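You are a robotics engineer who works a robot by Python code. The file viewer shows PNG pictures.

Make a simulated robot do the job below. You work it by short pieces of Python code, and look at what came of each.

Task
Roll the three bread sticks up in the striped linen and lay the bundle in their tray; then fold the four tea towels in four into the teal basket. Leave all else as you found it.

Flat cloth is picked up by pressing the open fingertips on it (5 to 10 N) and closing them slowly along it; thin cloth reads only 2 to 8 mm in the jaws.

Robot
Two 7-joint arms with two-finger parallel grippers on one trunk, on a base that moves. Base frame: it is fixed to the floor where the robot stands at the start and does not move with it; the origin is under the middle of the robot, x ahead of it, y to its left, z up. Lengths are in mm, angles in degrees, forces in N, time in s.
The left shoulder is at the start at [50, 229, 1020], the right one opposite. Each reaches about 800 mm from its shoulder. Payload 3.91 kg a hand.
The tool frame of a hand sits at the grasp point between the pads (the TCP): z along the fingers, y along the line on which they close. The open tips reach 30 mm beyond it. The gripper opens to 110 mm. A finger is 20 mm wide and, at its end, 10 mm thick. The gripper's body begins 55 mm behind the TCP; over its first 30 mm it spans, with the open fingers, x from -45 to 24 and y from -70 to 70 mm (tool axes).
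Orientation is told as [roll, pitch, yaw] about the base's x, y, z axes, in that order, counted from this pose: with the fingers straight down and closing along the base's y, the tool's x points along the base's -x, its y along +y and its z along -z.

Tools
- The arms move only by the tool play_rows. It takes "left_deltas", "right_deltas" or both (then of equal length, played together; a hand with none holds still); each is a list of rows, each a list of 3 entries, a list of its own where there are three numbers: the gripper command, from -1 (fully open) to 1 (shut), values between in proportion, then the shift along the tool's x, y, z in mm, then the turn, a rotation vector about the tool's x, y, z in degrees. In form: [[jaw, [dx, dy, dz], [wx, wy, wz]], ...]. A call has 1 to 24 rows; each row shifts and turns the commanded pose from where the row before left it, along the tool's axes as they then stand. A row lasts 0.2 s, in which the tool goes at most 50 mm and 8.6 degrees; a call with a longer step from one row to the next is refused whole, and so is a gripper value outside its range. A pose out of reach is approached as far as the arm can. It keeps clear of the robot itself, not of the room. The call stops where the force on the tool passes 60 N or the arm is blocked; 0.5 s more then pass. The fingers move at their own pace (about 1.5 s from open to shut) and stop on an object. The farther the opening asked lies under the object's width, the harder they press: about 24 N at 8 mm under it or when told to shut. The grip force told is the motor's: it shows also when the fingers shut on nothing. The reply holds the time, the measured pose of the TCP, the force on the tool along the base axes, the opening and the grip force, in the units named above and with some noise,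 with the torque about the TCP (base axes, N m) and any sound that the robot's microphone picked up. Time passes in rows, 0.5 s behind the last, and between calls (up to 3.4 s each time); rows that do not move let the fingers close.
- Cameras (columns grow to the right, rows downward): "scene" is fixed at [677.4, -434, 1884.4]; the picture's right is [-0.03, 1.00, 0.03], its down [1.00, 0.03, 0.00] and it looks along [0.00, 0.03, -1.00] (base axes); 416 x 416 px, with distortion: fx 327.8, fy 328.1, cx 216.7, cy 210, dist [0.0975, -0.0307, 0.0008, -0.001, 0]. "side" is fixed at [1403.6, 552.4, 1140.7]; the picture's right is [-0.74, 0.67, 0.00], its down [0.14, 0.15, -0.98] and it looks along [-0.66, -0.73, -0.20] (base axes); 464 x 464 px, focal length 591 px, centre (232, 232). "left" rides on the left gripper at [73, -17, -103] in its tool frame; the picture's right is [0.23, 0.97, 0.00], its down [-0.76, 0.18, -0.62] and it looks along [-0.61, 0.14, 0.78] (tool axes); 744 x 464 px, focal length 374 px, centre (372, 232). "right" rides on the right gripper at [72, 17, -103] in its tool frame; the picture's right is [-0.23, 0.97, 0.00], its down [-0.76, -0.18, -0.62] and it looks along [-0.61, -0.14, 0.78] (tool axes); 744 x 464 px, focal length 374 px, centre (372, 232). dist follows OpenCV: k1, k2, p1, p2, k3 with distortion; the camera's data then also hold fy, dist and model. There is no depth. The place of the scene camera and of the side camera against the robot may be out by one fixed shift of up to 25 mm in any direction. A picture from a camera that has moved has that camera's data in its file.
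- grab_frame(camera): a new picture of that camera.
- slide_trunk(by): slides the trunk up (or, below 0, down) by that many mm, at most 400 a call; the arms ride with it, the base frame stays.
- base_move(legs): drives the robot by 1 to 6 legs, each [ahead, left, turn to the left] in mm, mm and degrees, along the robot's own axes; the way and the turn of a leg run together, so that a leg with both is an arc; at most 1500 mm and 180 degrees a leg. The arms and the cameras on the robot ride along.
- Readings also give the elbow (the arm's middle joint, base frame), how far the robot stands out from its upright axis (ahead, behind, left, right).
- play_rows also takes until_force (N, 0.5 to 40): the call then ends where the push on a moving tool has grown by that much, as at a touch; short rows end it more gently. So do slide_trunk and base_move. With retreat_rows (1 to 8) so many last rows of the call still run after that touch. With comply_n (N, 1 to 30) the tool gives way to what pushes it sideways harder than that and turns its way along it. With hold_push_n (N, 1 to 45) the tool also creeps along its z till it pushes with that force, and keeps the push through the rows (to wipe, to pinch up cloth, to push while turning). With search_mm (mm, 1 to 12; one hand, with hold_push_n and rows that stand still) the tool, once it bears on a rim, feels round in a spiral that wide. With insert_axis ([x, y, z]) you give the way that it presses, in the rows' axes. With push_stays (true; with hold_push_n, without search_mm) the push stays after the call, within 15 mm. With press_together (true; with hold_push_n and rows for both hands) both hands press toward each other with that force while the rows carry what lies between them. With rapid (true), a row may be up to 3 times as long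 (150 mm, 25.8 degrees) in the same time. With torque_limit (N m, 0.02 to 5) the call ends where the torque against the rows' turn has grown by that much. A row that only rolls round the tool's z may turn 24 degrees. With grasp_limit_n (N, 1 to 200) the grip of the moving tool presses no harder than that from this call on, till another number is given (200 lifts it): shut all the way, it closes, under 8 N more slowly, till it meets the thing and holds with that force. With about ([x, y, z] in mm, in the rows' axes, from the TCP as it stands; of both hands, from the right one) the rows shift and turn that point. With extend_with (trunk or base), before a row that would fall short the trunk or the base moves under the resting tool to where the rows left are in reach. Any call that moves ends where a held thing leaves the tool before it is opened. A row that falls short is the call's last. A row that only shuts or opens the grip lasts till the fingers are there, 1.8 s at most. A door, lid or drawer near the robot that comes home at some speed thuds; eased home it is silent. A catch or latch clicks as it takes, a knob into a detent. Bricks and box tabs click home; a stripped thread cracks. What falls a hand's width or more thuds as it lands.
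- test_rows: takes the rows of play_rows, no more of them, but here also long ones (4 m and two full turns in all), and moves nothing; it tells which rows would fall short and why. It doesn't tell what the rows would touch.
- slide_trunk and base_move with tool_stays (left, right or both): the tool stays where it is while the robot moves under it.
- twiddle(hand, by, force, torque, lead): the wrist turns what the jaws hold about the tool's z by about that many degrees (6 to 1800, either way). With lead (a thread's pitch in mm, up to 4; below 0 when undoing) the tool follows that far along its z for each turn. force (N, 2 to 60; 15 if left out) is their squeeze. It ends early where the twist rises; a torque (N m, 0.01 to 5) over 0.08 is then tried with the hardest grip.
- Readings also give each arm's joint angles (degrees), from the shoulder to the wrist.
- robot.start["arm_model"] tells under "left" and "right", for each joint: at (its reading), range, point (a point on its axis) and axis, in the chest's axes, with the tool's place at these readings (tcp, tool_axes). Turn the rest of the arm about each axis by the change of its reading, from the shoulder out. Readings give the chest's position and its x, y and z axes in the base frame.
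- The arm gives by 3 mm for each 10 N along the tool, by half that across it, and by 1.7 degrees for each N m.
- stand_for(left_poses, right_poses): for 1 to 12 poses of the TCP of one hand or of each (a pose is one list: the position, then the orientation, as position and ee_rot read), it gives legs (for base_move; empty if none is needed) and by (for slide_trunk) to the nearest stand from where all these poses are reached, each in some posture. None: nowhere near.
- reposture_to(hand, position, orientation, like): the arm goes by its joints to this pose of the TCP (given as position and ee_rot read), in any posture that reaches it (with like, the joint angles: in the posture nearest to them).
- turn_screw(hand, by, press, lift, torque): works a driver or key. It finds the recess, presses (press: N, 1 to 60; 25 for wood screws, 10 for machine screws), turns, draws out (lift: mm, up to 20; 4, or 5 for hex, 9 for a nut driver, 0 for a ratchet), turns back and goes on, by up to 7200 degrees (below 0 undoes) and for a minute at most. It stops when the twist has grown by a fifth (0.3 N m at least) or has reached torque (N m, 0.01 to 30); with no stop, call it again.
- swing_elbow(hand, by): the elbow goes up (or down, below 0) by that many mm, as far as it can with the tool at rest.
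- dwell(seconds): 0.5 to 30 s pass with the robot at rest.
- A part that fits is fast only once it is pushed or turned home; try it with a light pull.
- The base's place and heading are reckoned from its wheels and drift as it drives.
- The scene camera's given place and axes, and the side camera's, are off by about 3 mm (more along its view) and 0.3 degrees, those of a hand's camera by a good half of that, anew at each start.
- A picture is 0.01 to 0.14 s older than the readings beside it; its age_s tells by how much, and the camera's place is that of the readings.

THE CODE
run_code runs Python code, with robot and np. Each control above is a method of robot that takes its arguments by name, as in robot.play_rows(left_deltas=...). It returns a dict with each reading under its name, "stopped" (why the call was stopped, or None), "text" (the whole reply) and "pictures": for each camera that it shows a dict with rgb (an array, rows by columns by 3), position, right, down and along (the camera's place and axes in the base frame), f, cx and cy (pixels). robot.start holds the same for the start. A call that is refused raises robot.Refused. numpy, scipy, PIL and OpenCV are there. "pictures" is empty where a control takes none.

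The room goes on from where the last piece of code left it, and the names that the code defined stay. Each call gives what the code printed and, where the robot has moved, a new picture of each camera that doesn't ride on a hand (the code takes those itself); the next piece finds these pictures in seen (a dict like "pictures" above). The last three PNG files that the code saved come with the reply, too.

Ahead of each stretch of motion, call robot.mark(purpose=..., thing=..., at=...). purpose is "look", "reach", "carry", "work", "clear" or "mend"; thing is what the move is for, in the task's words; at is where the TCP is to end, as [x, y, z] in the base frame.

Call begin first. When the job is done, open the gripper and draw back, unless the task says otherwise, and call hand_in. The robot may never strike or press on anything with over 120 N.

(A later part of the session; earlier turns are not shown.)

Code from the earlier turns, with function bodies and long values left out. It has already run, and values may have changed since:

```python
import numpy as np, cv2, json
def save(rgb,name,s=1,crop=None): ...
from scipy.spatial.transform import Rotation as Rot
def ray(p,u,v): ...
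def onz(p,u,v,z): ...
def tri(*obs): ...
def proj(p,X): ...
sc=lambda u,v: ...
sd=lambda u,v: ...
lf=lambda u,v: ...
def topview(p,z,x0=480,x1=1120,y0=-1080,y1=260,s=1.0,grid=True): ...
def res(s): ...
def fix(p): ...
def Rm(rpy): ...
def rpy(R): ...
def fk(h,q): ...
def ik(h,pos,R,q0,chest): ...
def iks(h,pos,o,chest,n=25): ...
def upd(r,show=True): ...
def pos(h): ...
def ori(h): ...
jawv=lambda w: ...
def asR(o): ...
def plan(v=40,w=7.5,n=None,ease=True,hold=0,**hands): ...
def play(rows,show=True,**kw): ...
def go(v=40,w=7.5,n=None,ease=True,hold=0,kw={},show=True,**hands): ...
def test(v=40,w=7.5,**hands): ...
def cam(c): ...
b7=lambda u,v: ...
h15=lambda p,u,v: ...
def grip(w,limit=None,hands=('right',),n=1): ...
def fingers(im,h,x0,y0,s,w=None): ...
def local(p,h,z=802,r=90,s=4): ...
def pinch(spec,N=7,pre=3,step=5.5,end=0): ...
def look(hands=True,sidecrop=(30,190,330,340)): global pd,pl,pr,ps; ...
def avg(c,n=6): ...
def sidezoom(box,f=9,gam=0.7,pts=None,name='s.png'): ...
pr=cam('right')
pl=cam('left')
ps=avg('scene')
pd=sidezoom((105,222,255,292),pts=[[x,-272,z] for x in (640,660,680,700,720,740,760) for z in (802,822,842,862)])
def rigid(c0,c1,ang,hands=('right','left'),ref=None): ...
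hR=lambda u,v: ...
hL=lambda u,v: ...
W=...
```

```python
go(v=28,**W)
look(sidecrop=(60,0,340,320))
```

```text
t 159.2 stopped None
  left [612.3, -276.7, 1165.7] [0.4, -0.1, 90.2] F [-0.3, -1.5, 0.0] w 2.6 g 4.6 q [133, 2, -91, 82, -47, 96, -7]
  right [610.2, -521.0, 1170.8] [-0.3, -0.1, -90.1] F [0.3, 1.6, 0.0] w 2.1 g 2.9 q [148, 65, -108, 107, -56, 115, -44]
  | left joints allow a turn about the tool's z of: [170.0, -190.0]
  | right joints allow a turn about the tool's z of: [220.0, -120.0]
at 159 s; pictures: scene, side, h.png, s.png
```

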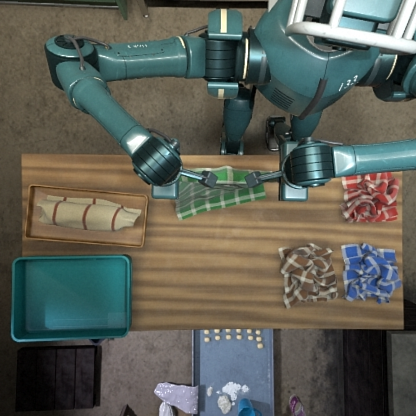

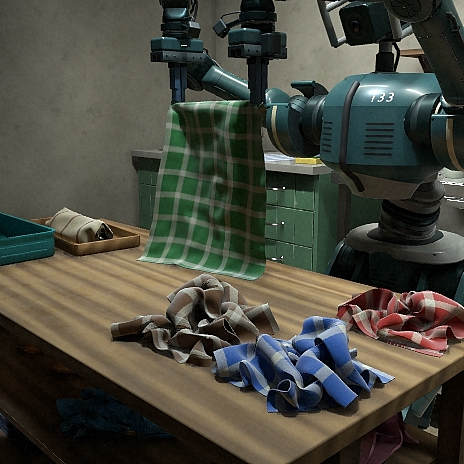

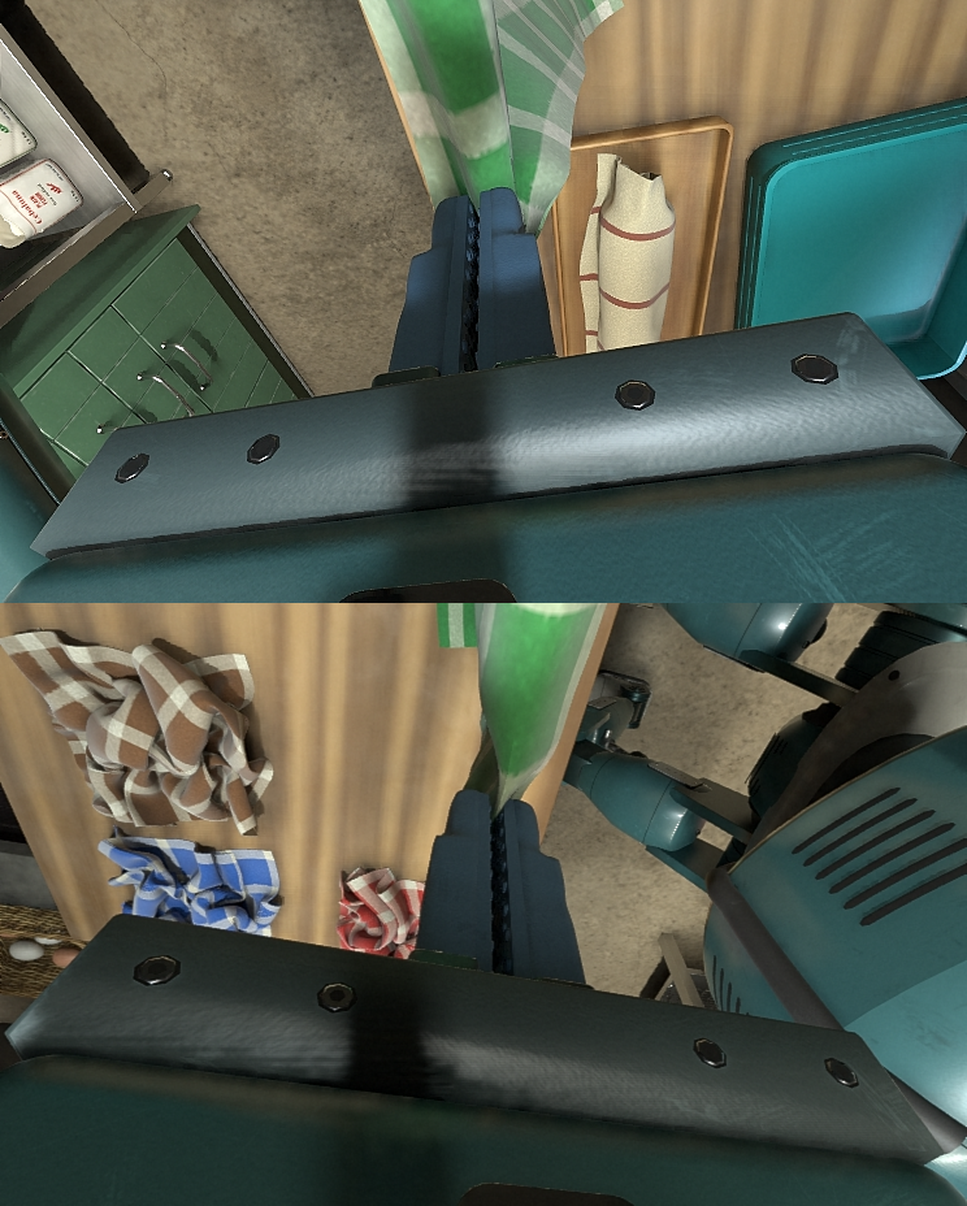

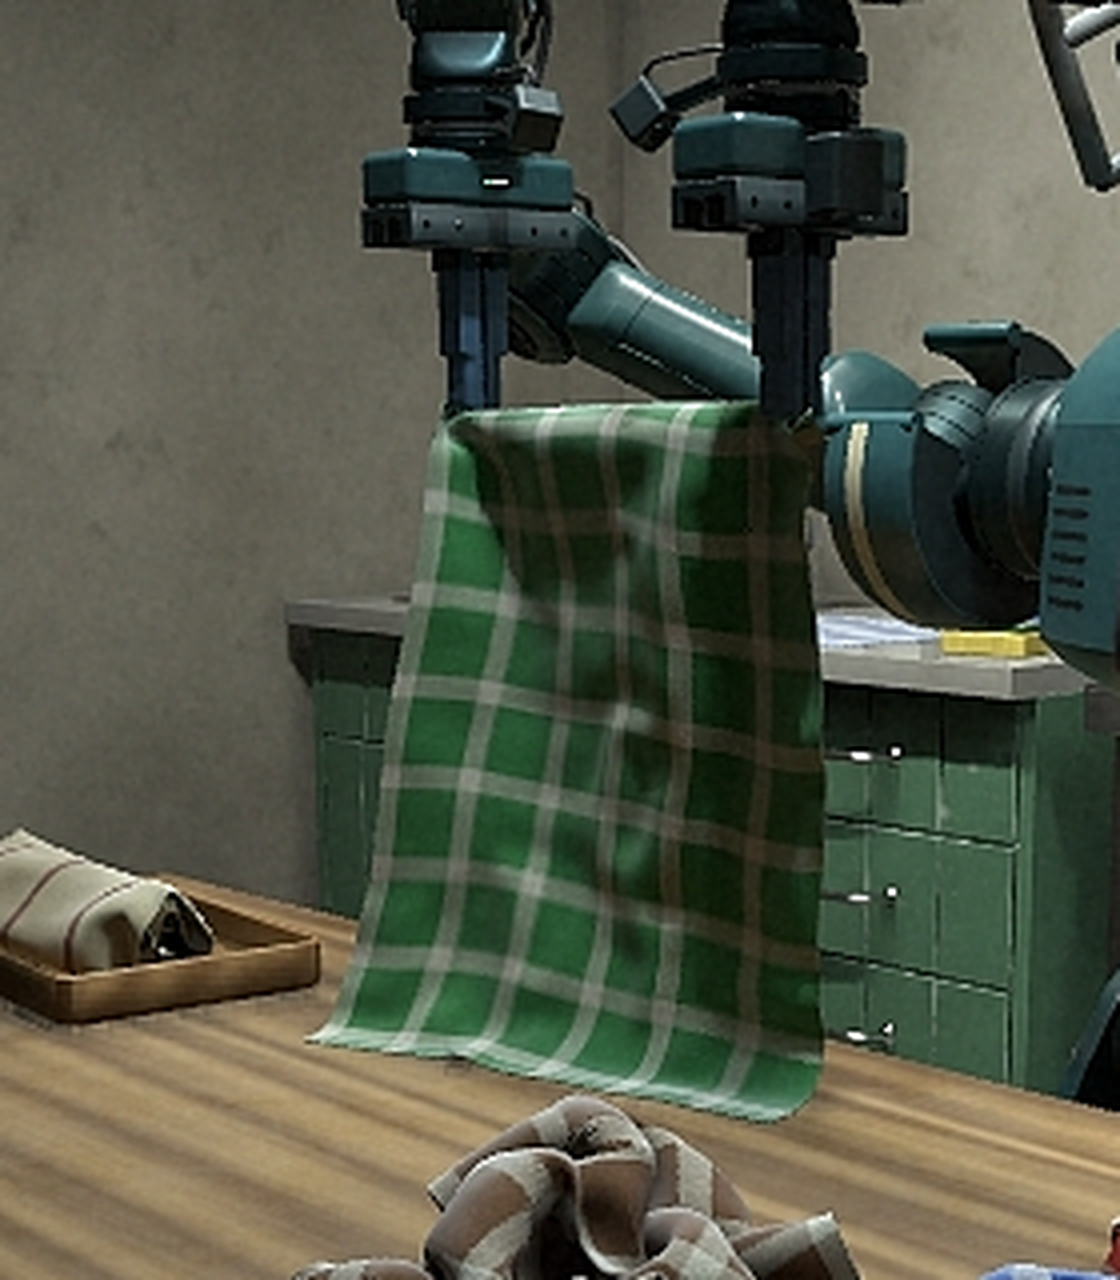

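```python
s4=lambda u,v,x0=60,y0=0:(pd,u/4+x0-0.375,v/4+y0-0.375)
print('hem -y',onz(*s4(306,1041),802).round(0),'hem +y',onz(*s4(775,1121),802).round(0))
save(topview(ps,803,480,860,-620,-180,2.5),'top.png')
W=dict(right=[([606,-521,1215],None,0),([622,-521,1218],None,0),([670,-521,1180],None,0),([810,-521,1030],None,0)],
       left=[([606,-279,1213],None,0),([622,-279,1216],None,0),([670,-279,1178],None,0),([810,-279,1028],None,0)])
test(v=22,**W)
```

```text
hem -y [ 728. -520.  802.] hem +y [ 645. -237.  802.]
18 rows: every row is in reach
at 160 s; pictures: scene, side, top.png
```

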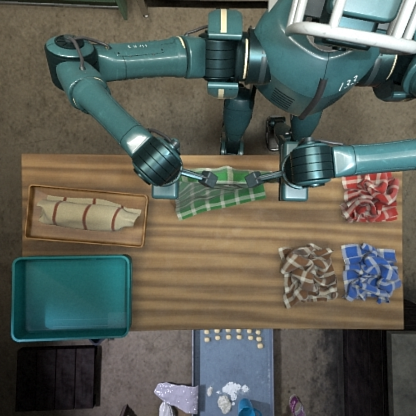

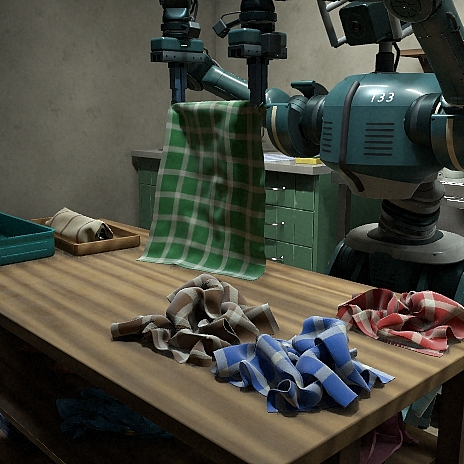

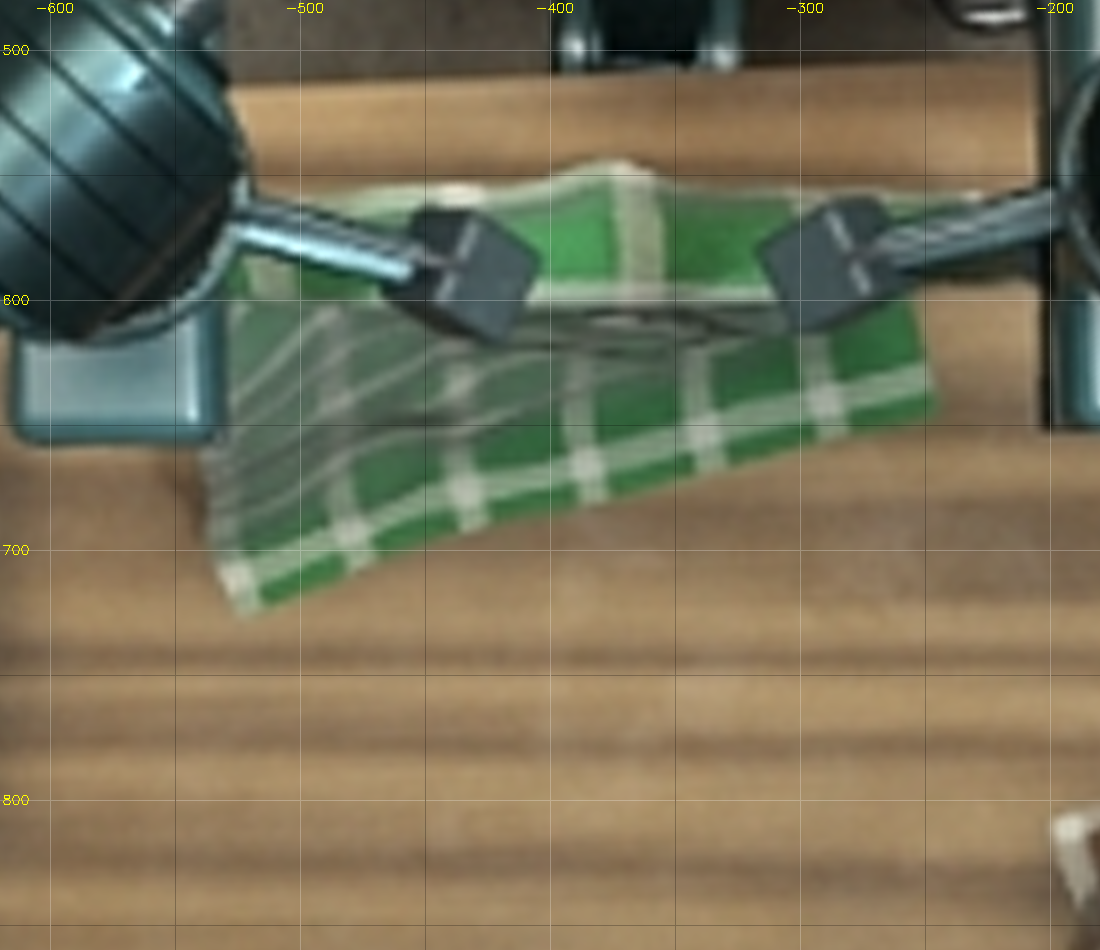

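```python
def two(pts,yc,half,dz=(1.,-1.),w=0,pitch=None):
    """pts: (x, tip z[, pitch]) for both hands"""
    out={}
    for h,sg,yaw,d in(('right',-1,-90,dz[0]),('left',1,90,dz[1])):
        out[h]=[]
        for p in pts:
            R=Rot.from_euler('y',p[2] if len(p)>2 else 0,degrees=True).as_matrix()@Rm([0,0,yaw])
            out[h].append((np.array([p[0],yc+sg*half,p[1]+d])-30*R[:,2],R,w))
    return out
W=two([(588,1165),(578,1180),(600,1180),(645,1148),(790,995)],-400,121)
test(v=22,**W)
```

```text
18 rows: every row is in reach
at 160 s; pictures: scene, side
```

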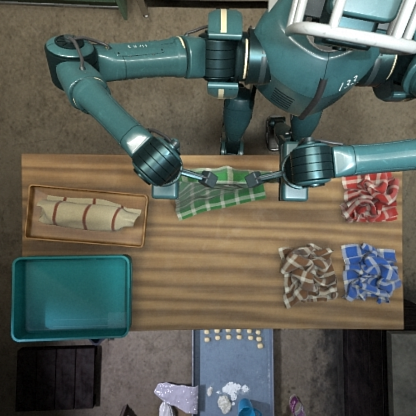

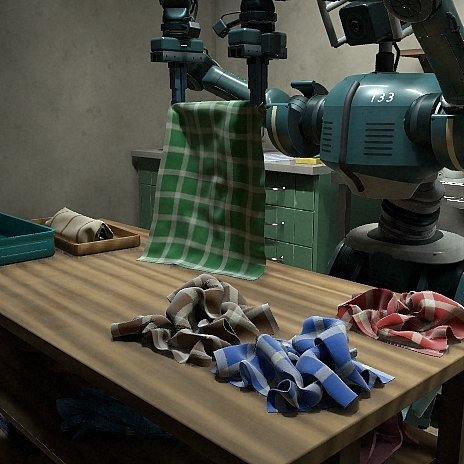

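```python
robot.mark(purpose='work',thing='green tea towel: first fold',at=[790,-521,1026])
go(v=20,**W)
look(hands=False,sidecrop=(40,60,320,330))
save(topview(ps,803,480,900,-620,-180,2.5),'top.png')
```

```text
t 164.2 stopped None
  left [789.9, -279.8, 1023.2] [-0.3, -0.2, 89.7] F [-0.3, -0.5, 0.1] w 2.6 g 4.7 q [111, -8, -104, 54, -64, 90, -32]
  right [790.8, -521.4, 1026.4] [0.1, 0.0, -90.1] F [0.1, 0.7, -0.1] w 2.1 g 3.7 q [125, 47, -123, 83, -66, 87, -62]
  | left joints allow a turn about the tool's z of: [140.0, -220.0]
  | right joints allow a turn about the tool's z of: [240.0, -110.0]
at 164 s; pictures: scene, side, s.png, top.png
```

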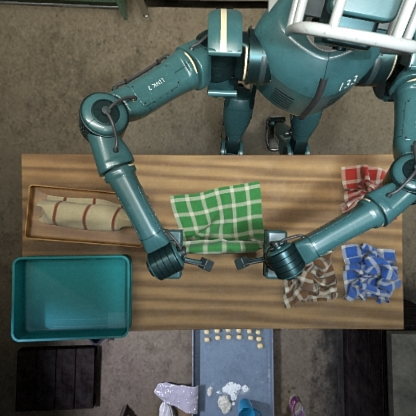

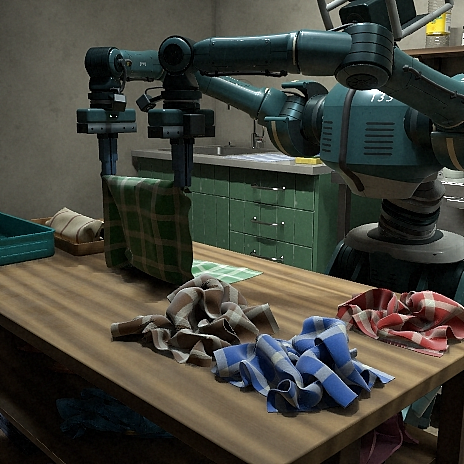

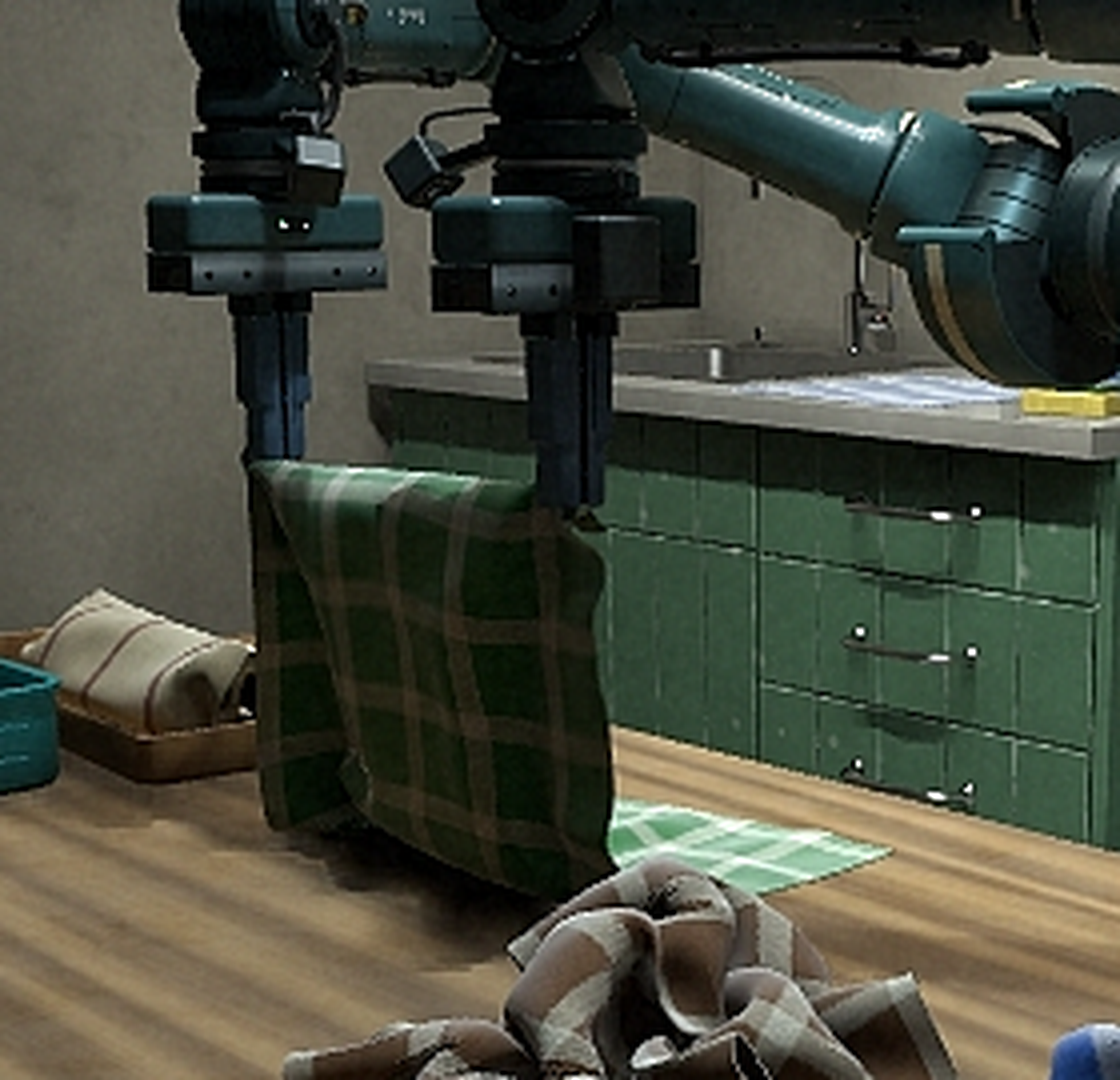

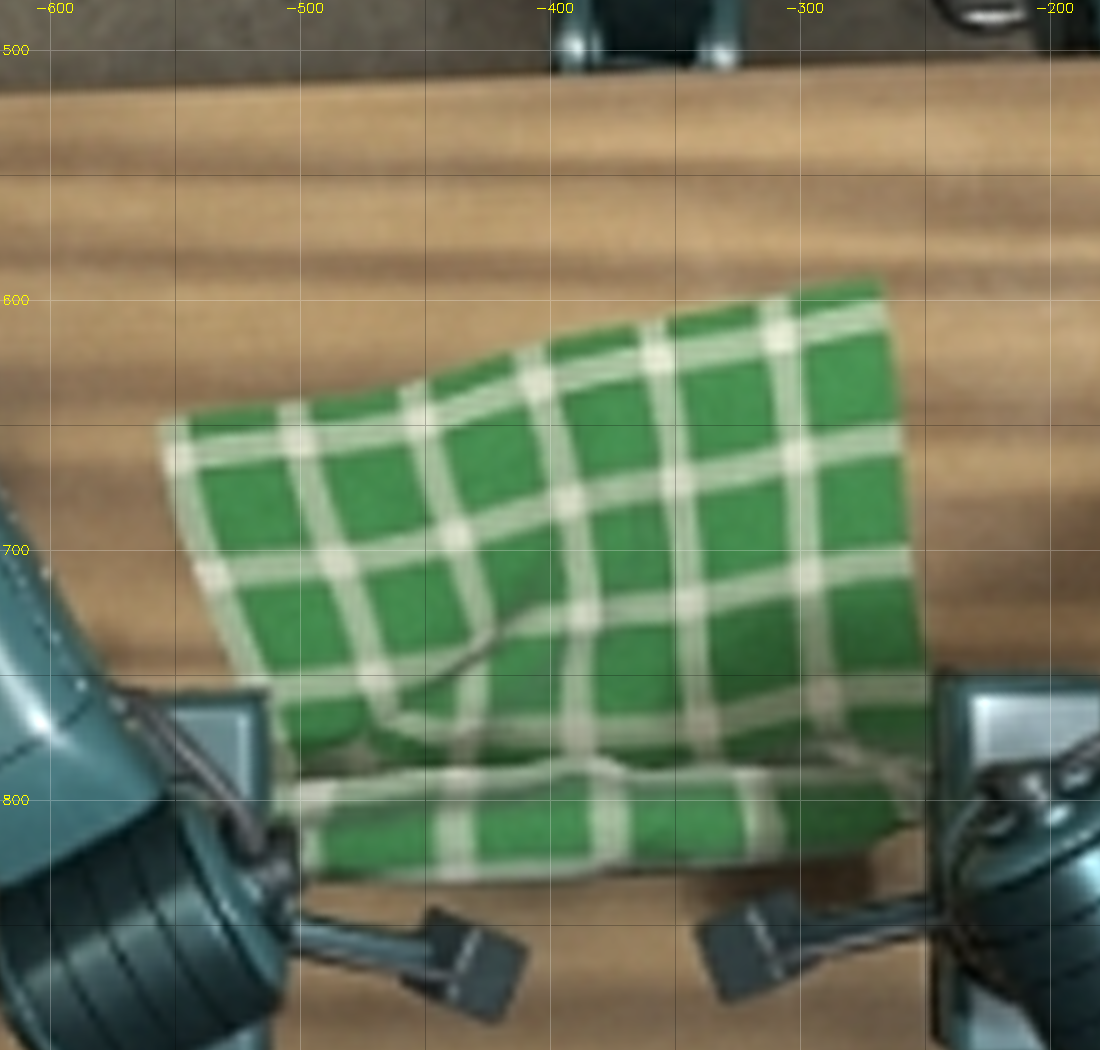

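```python
save(np.vstack([pr['rgb'],pl['rgb']]),'h.png',1.3)
```

```text
at 164 s; pictures: h.png
```

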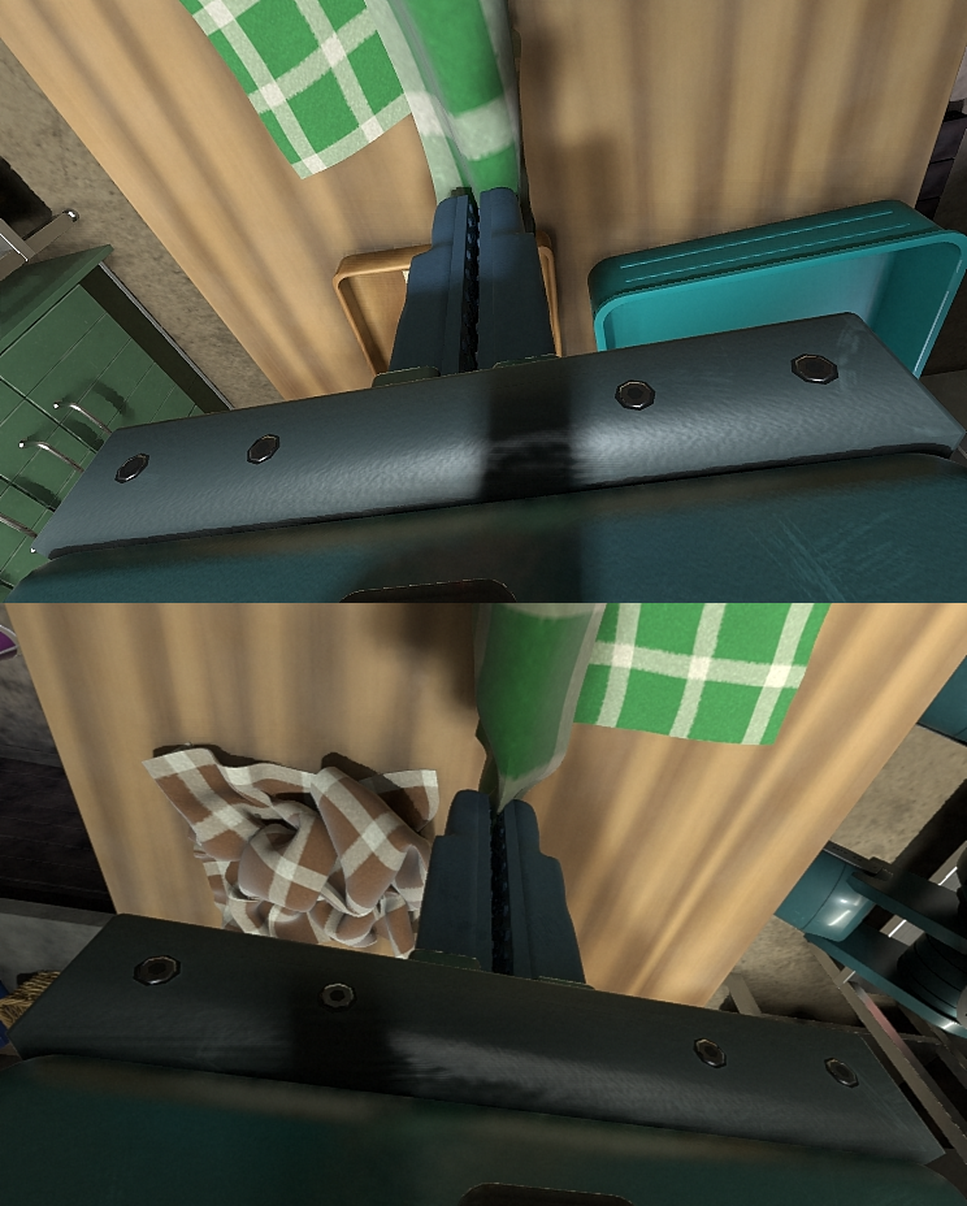

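```python
def along(pts,c,ang,half,w=0,dz=(1.,-1.)):
    """pts: (s, tip height above table[, pitch]) on the axis through c at heading ang"""
    Rz=Rot.from_euler('z',ang,degrees=True).as_matrix();out={}
    for h,sg,yaw,d in(('right',-1,-90,dz[0]),('left',1,90,dz[1])):
        out[h]=[]
        for p in pts:
            R=Rz@Rot.from_euler('y',p[2] if len(p)>2 else 0,degrees=True).as_matrix()@Rm([0,0,yaw])
            out[h].append((np.array([c[0],c[1],802.+d])+Rz@np.array([p[0],sg*half,p[1]])-30*R[:,2],R,w))
    return out
hl=onz(*hL(776,744),803);hr=onz(*hR(303,179),803);print(hl,hr)
W=along([(215,178),(205,172),(150,155),(95,110),(55,58)],(hl+hr)/2,11,121.5)
test(v=20,**W);go(v=20,**W)
look(sidecrop=(60,150,340,330))
save(topview(ps,803,480,900,-620,-180,2.5),'top.png')
```

```text
[ 591.13945362 -278.45843048  803.        ] [ 650.06112703 -563.38834847  803.        ]
16 rows: every row is in reach
t 168.4 stopped None
  left [650.2, -292.0, 891.0] [0.2, 0.4, 101.0] F [0.0, -0.9, 0.1] w 2.6 g 4.5 q [108, -4, -112, 92, -71, 67, 10]
  right [697.4, -529.5, 890.9] [0.0, -0.2, -79.0] F [0.2, 0.9, 0.0] w 2.1 g 3.9 q [114, 66, -124, 110, -85, 76, -60]
  | left joints allow a turn about the tool's z of: [180.0, -180.0]
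  | right joints allow a turn about the tool's z of: [230.0, -110.0]
at 169 s; pictures: scene, side, h.png, s.png, top.png
```

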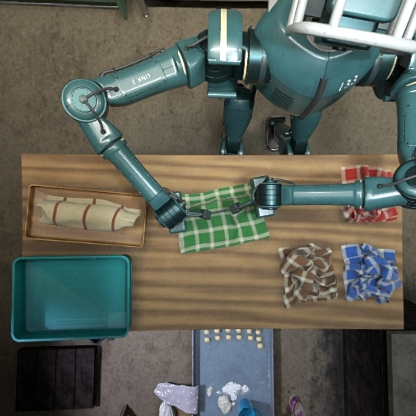

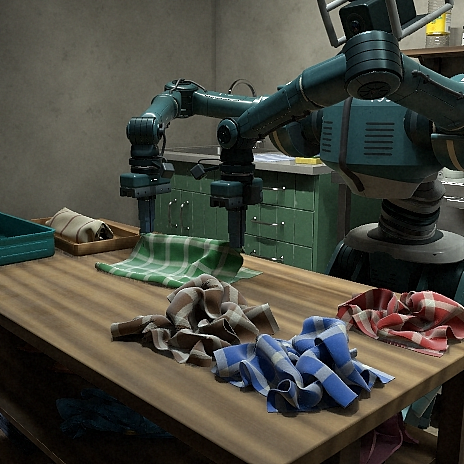

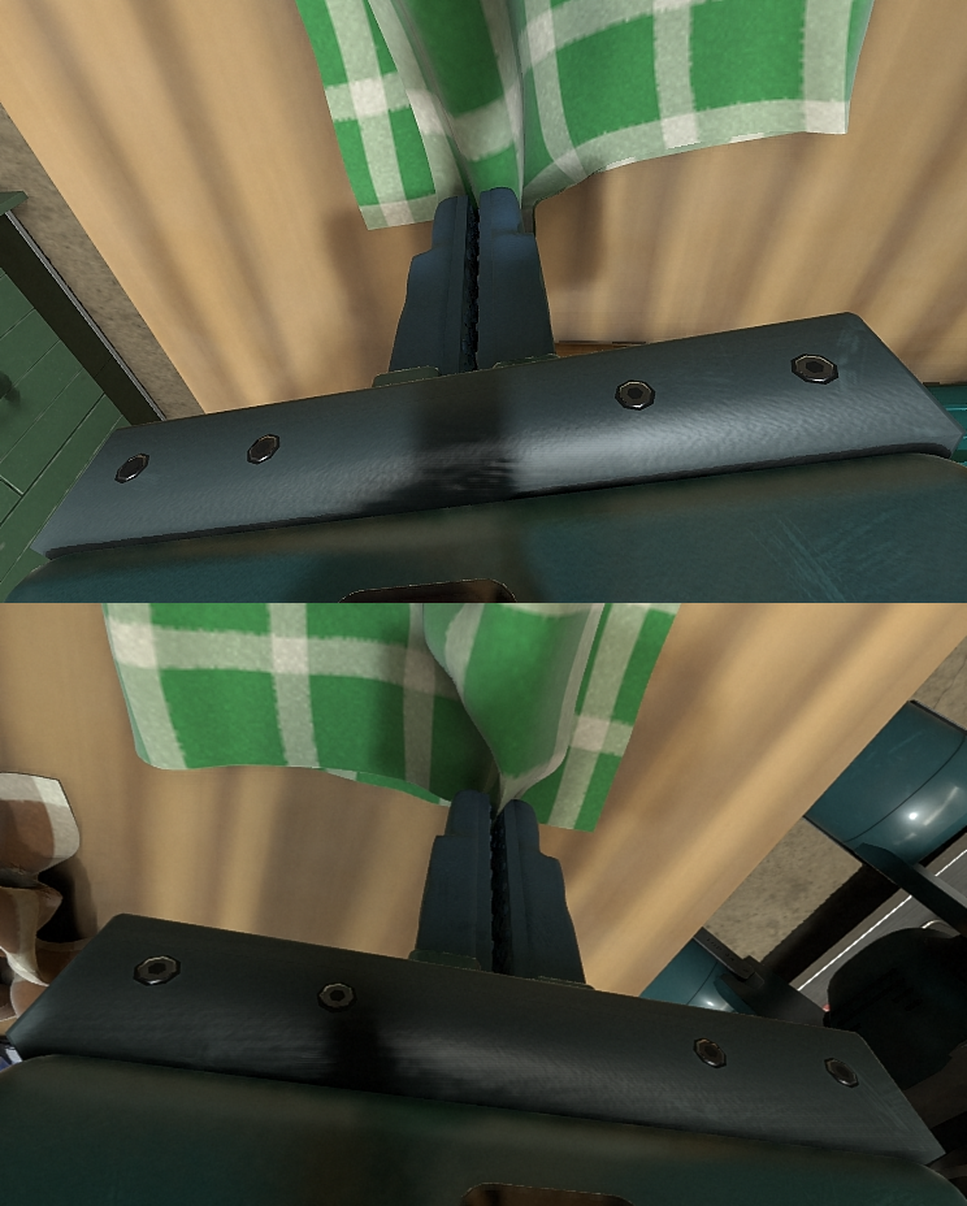

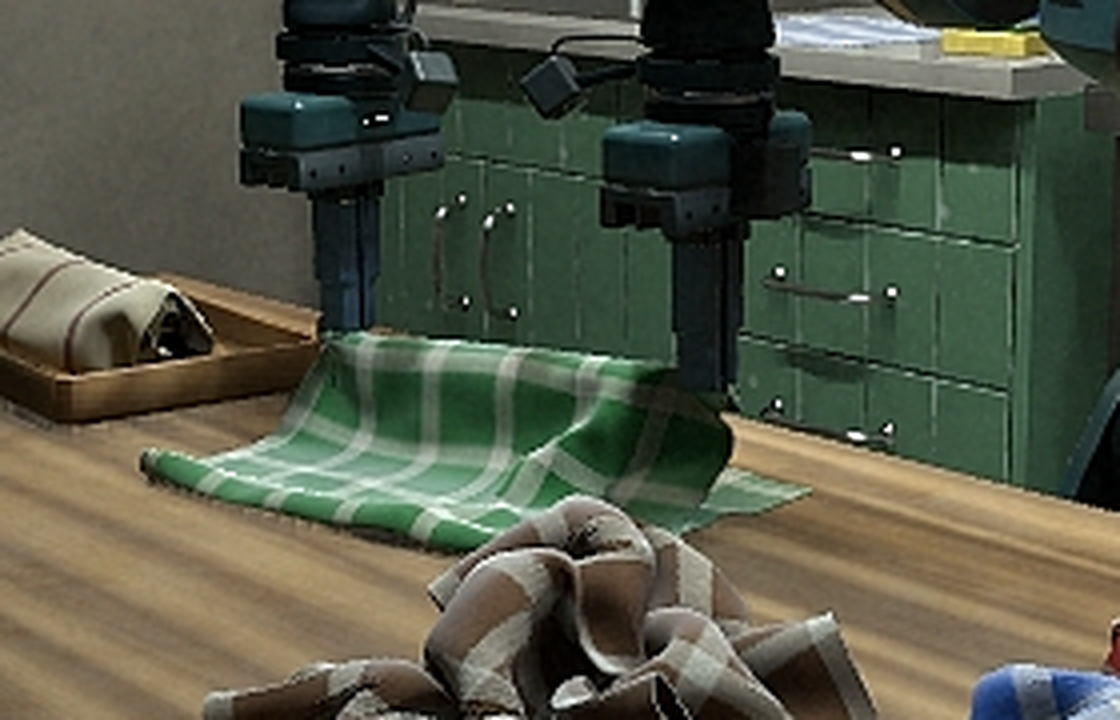

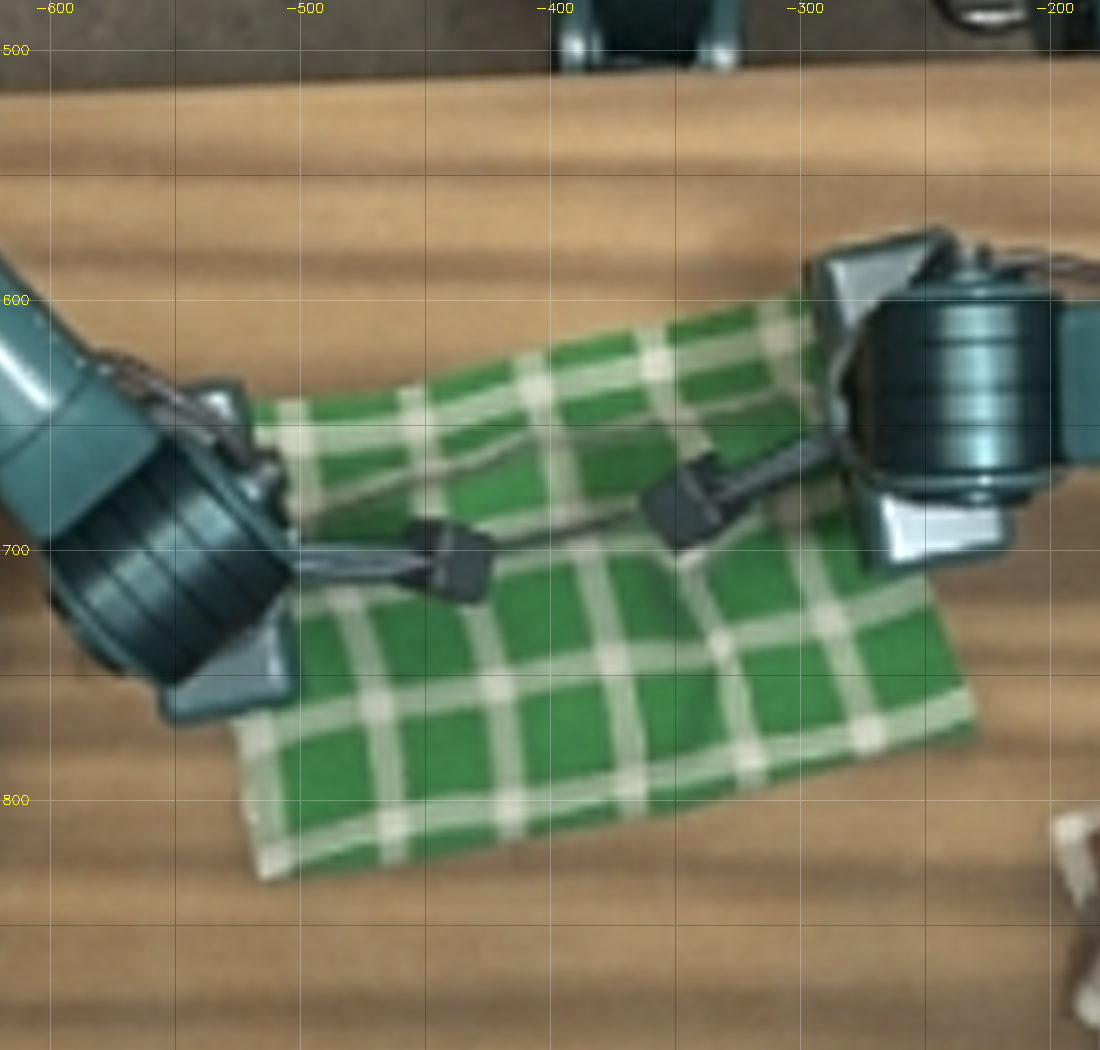

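```python
hl=onz(*hL(594,830),803);hr=onz(*hR(368,229),803);print(hl,hr)
c=(hl+hr)/2;ang=np.degrees(np.arctan2(-(hl-hr)[0],(hl-hr)[1]));print(c,ang)
go(v=14,**along([(36,25),(27,4)],c,ang,122))
robot.mark(purpose='clear',thing='green tea towel',at=[680,-500,900])
W=along([(24,3.5),(17,3.5),(15,25)],c,ang,122)
for h in W: W[h]=[(p,R,w) for (p,R,_),w in zip(W[h],(14,30,34))]
go(n=6,ease=False,**W)
look(sidecrop=(60,150,340,330))
save(topview(ps,803,480,900,-620,-180,2.5),'top.png')
```

```text
[ 591.31930186 -279.80248963  803.        ] [ 645.09698534 -563.77814243  803.        ]
[ 618.2081436  -421.79031603  803.        ] 10.72336088355579
t 170.7 stopped None
  left [622.7, -297.1, 835.1] [0.1, 0.0, 100.9] F [0.6, -1.4, 1.6] w 2.8 g 4.2 q [105, -8, -118, 94, -76, 60, 16]
  right [667.8, -536.5, 837.3] [0.1, -0.1, -79.0] F [0.1, 1.7, 0.0] w 2.1 g 3.4 q [106, 70, -124, 115, -93, 71, -58]
  | left joints allow a turn about the tool's z of: [190.0, -170.0]
  | right joints allow a turn about the tool's z of: [230.0, -110.0]
t 172.4 stopped None
  left [610.3, -298.9, 855.8] [0.1, -0.1, 100.6] F [-0.3, 0.1, 0.0] w 34.4 g 0.0 q [107, -8, -115, 97, -74, 62, 18]
  right [655.3, -539.2, 857.8] [-0.1, 0.2, -79.4] F [0.2, 0.0, -0.1] w 33.8 g 0.1 q [109, 74, -122, 118, -92, 75, -58]
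  | left joints allow a turn about the tool's z of: [190.0, -160.0]
  | right joints allow a turn about the tool's z of: [230.0, -110.0]
at 172 s; pictures: scene, side, h.png, s.png, top.png
```

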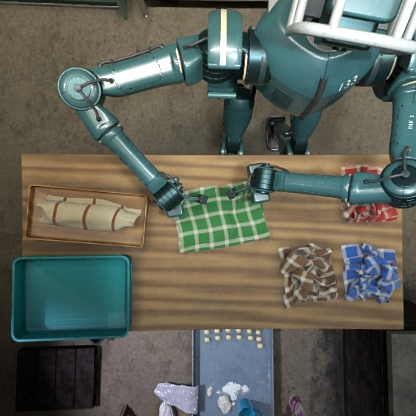

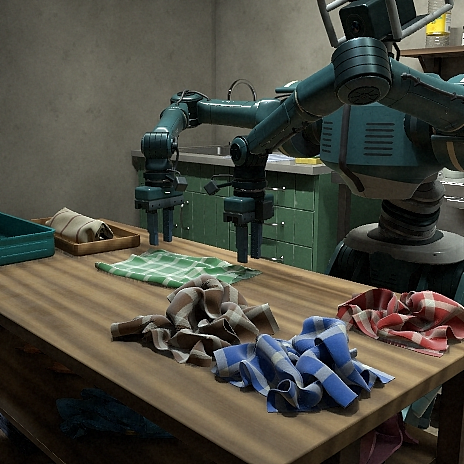

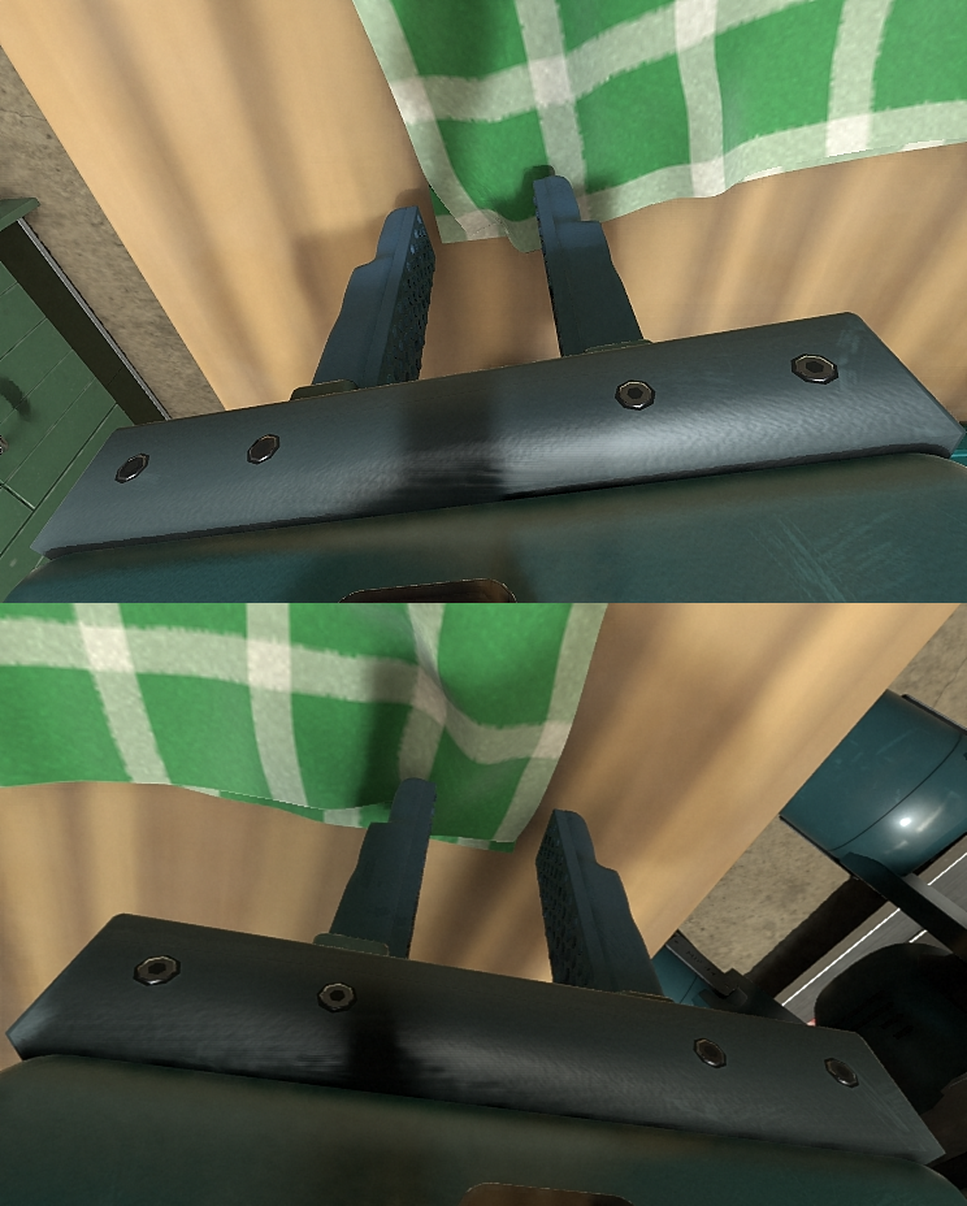

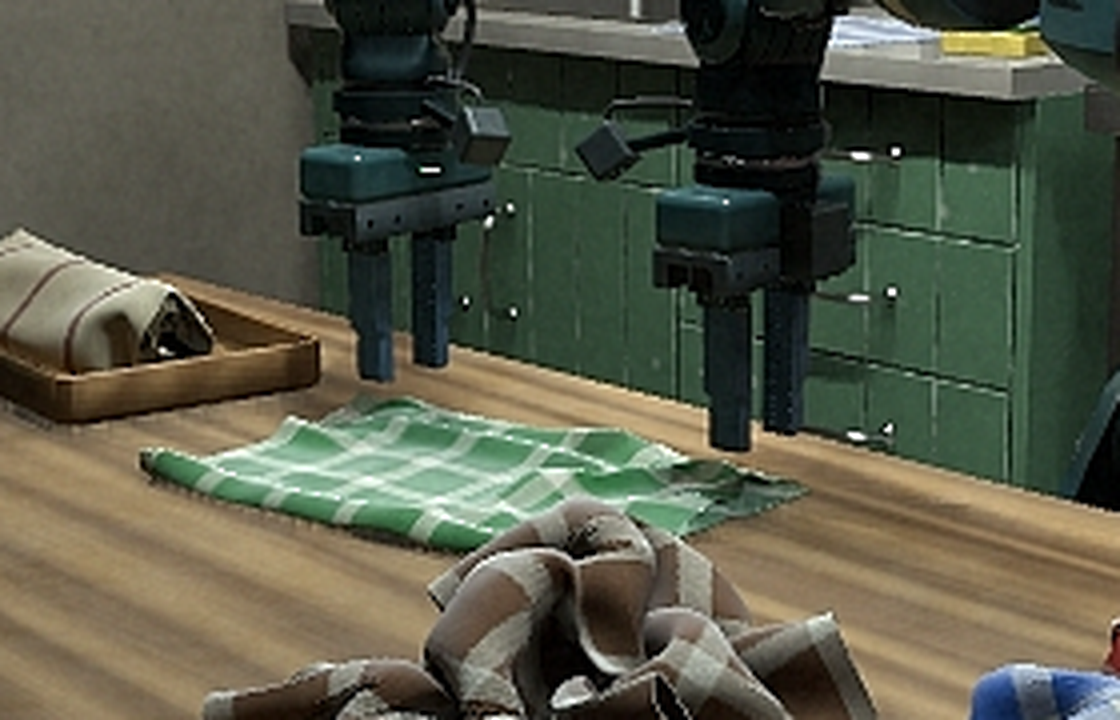

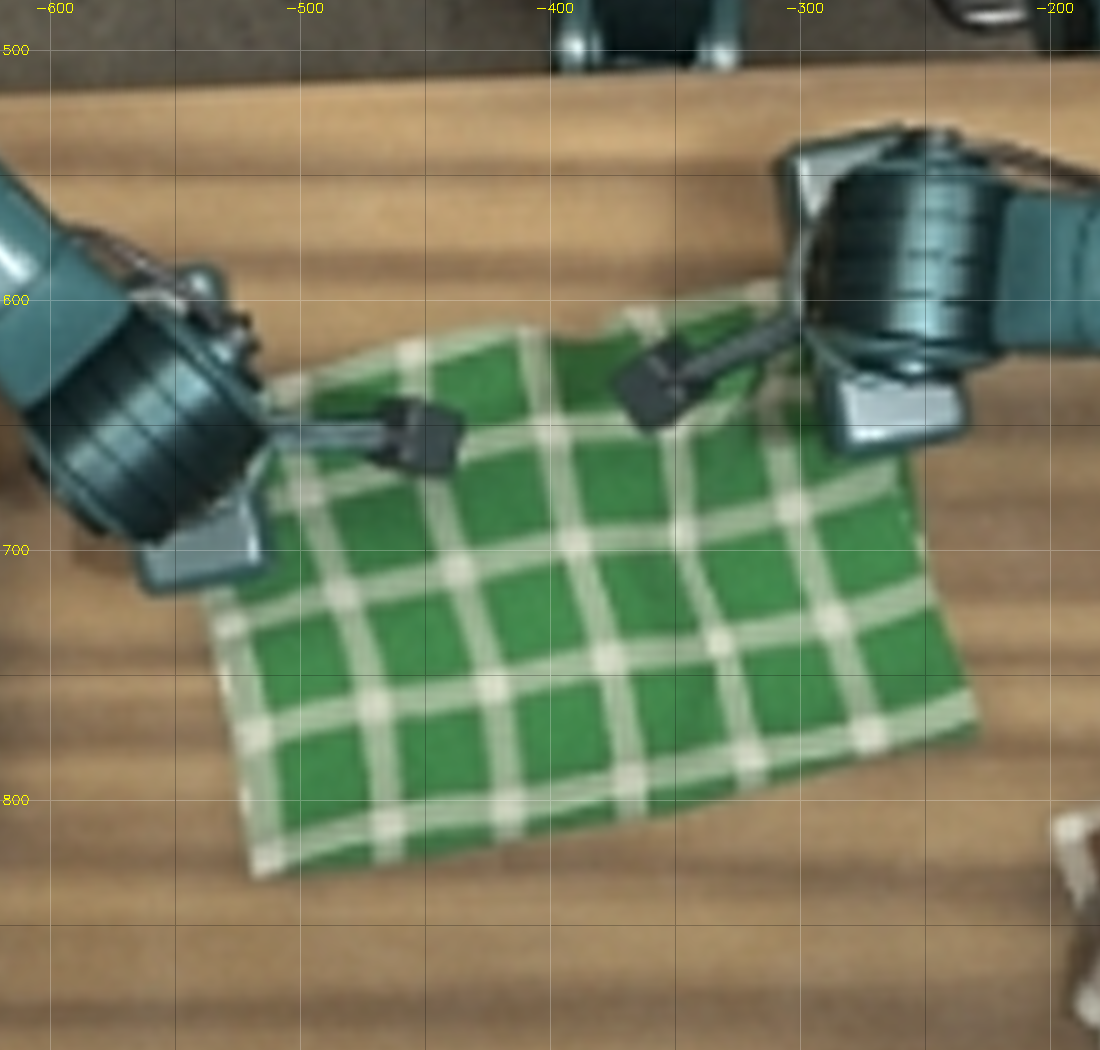

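```python
def tool(ang,pitch=0,roll=0,yaw=-180):
    """heading ang; pitch<0 points the fingers away from the robot; roll>0 points them to +y"""
    return Rot.from_euler('z',ang,degrees=True).as_matrix()@Rot.from_euler('x',roll,degrees=True).as_matrix()@Rot.from_euler('y',pitch,degrees=True).as_matrix()@Rm([0,0,yaw])
def tip(p,R,w=None): return (np.array(p,float)-30*R[:,2],R,w)
robot.mark(purpose='reach',thing='green tea towel, middle of the folded strip',at=[705,-403,834])
R=tool(11,-8);print(R[:,2])
W=dict(right=[([680,-470,895],[0,0,-125],46),tip([708,-403,858],R,48)],
       left=[([620,-220,930],None,34),([660,-110,975],[0,0,90],34)])
test(**W);go(**W)
look(hands=False,sidecrop=None)
save(fingers(topview(pr,805,560,860,-600,-200,3),'right',560,-600,3),'t.png')
```

```text
[ 0.1366161   0.02655548 -0.99026807]
15 rows: every row is in reach
t 175.8 stopped None
  left [659.2, -109.9, 974.5] [0.0, 0.0, 90.2] F [-0.3, 0.0, 0.0] w 34.4 g 0.1 q [120, 31, -111, 115, -68, 75, -13]
  right [704.0, -404.1, 887.7] [0.0, 8.2, -169.1] F [0.2, -0.1, -0.2] w 48.2 g 0.1 q [109, 50, -118, 118, -92, 68, 55]
  | left joints allow a turn about the tool's z of: [160.0, -210.0]
  | right joints allow a turn about the tool's z of: [110.0, -220.0]
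at 176 s; pictures: scene, side, t.png
```

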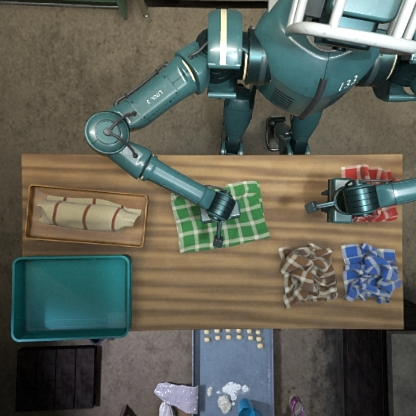

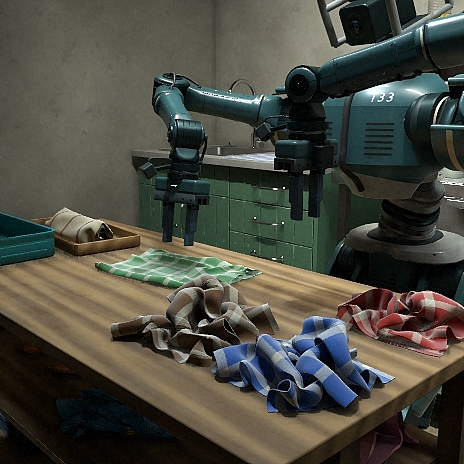

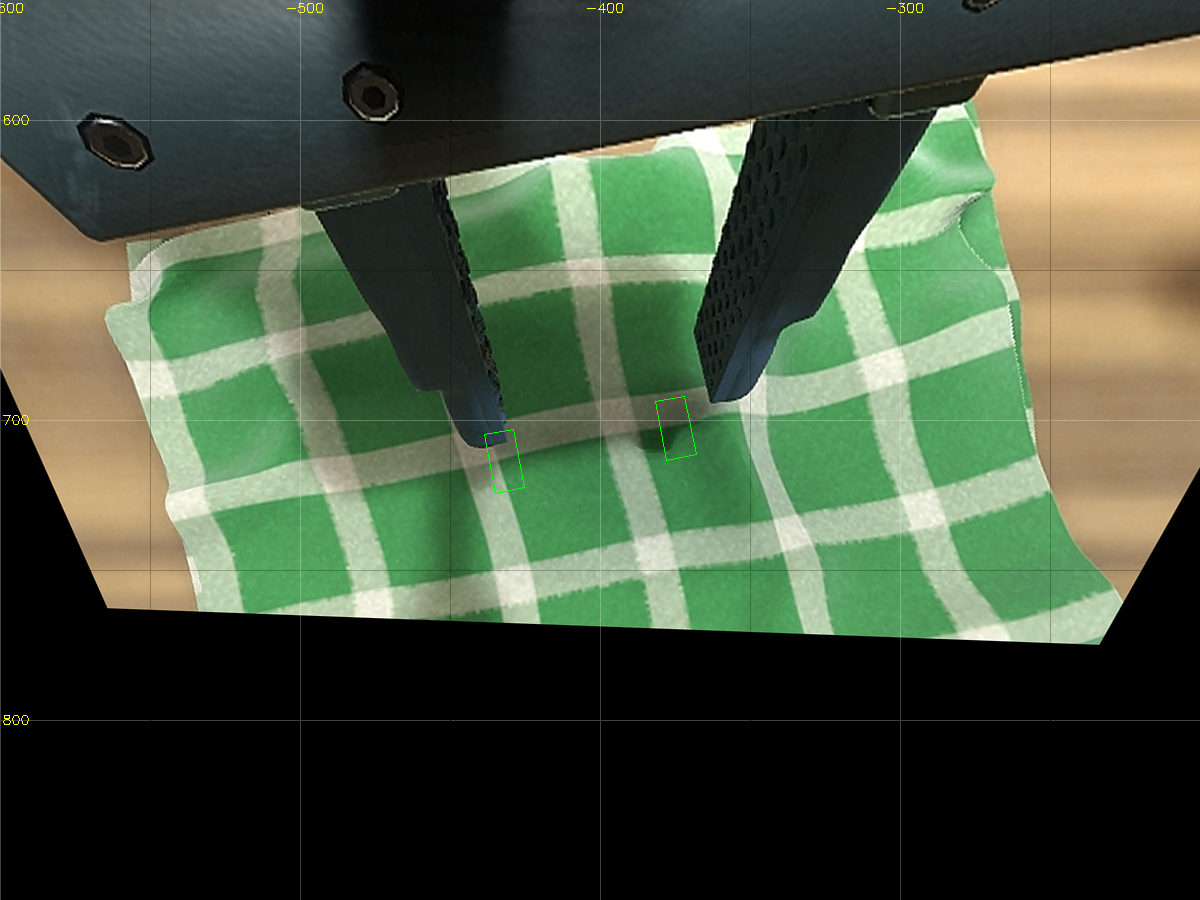

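```python
go(v=18,right=[tip([709,-400,807.5],R,48)],show=False)
pinch(dict(right=[0,0,0]),N=8,pre=4)
look(sidecrop=(60,150,340,330))
```

```text
t 185.4 stopped None
  left [658.8, -109.9, 974.8] [-0.1, 0.0, 90.3] F [-0.2, 0.0, 0.0] w 34.4 g 0.1 q [120, 31, -111, 115, -68, 75, -13]
  right [706.3, -399.8, 834.2] [0.1, 7.9, -169.0] F [0.5, 0.5, 8.3] w 3.4 g 8.6 q [102, 48, -120, 115, -99, 63, 58]
  | right joints allow a turn about the tool's z of: [110.0, -230.0]
at 185 s; pictures: scene, side, h.png, s.png
```

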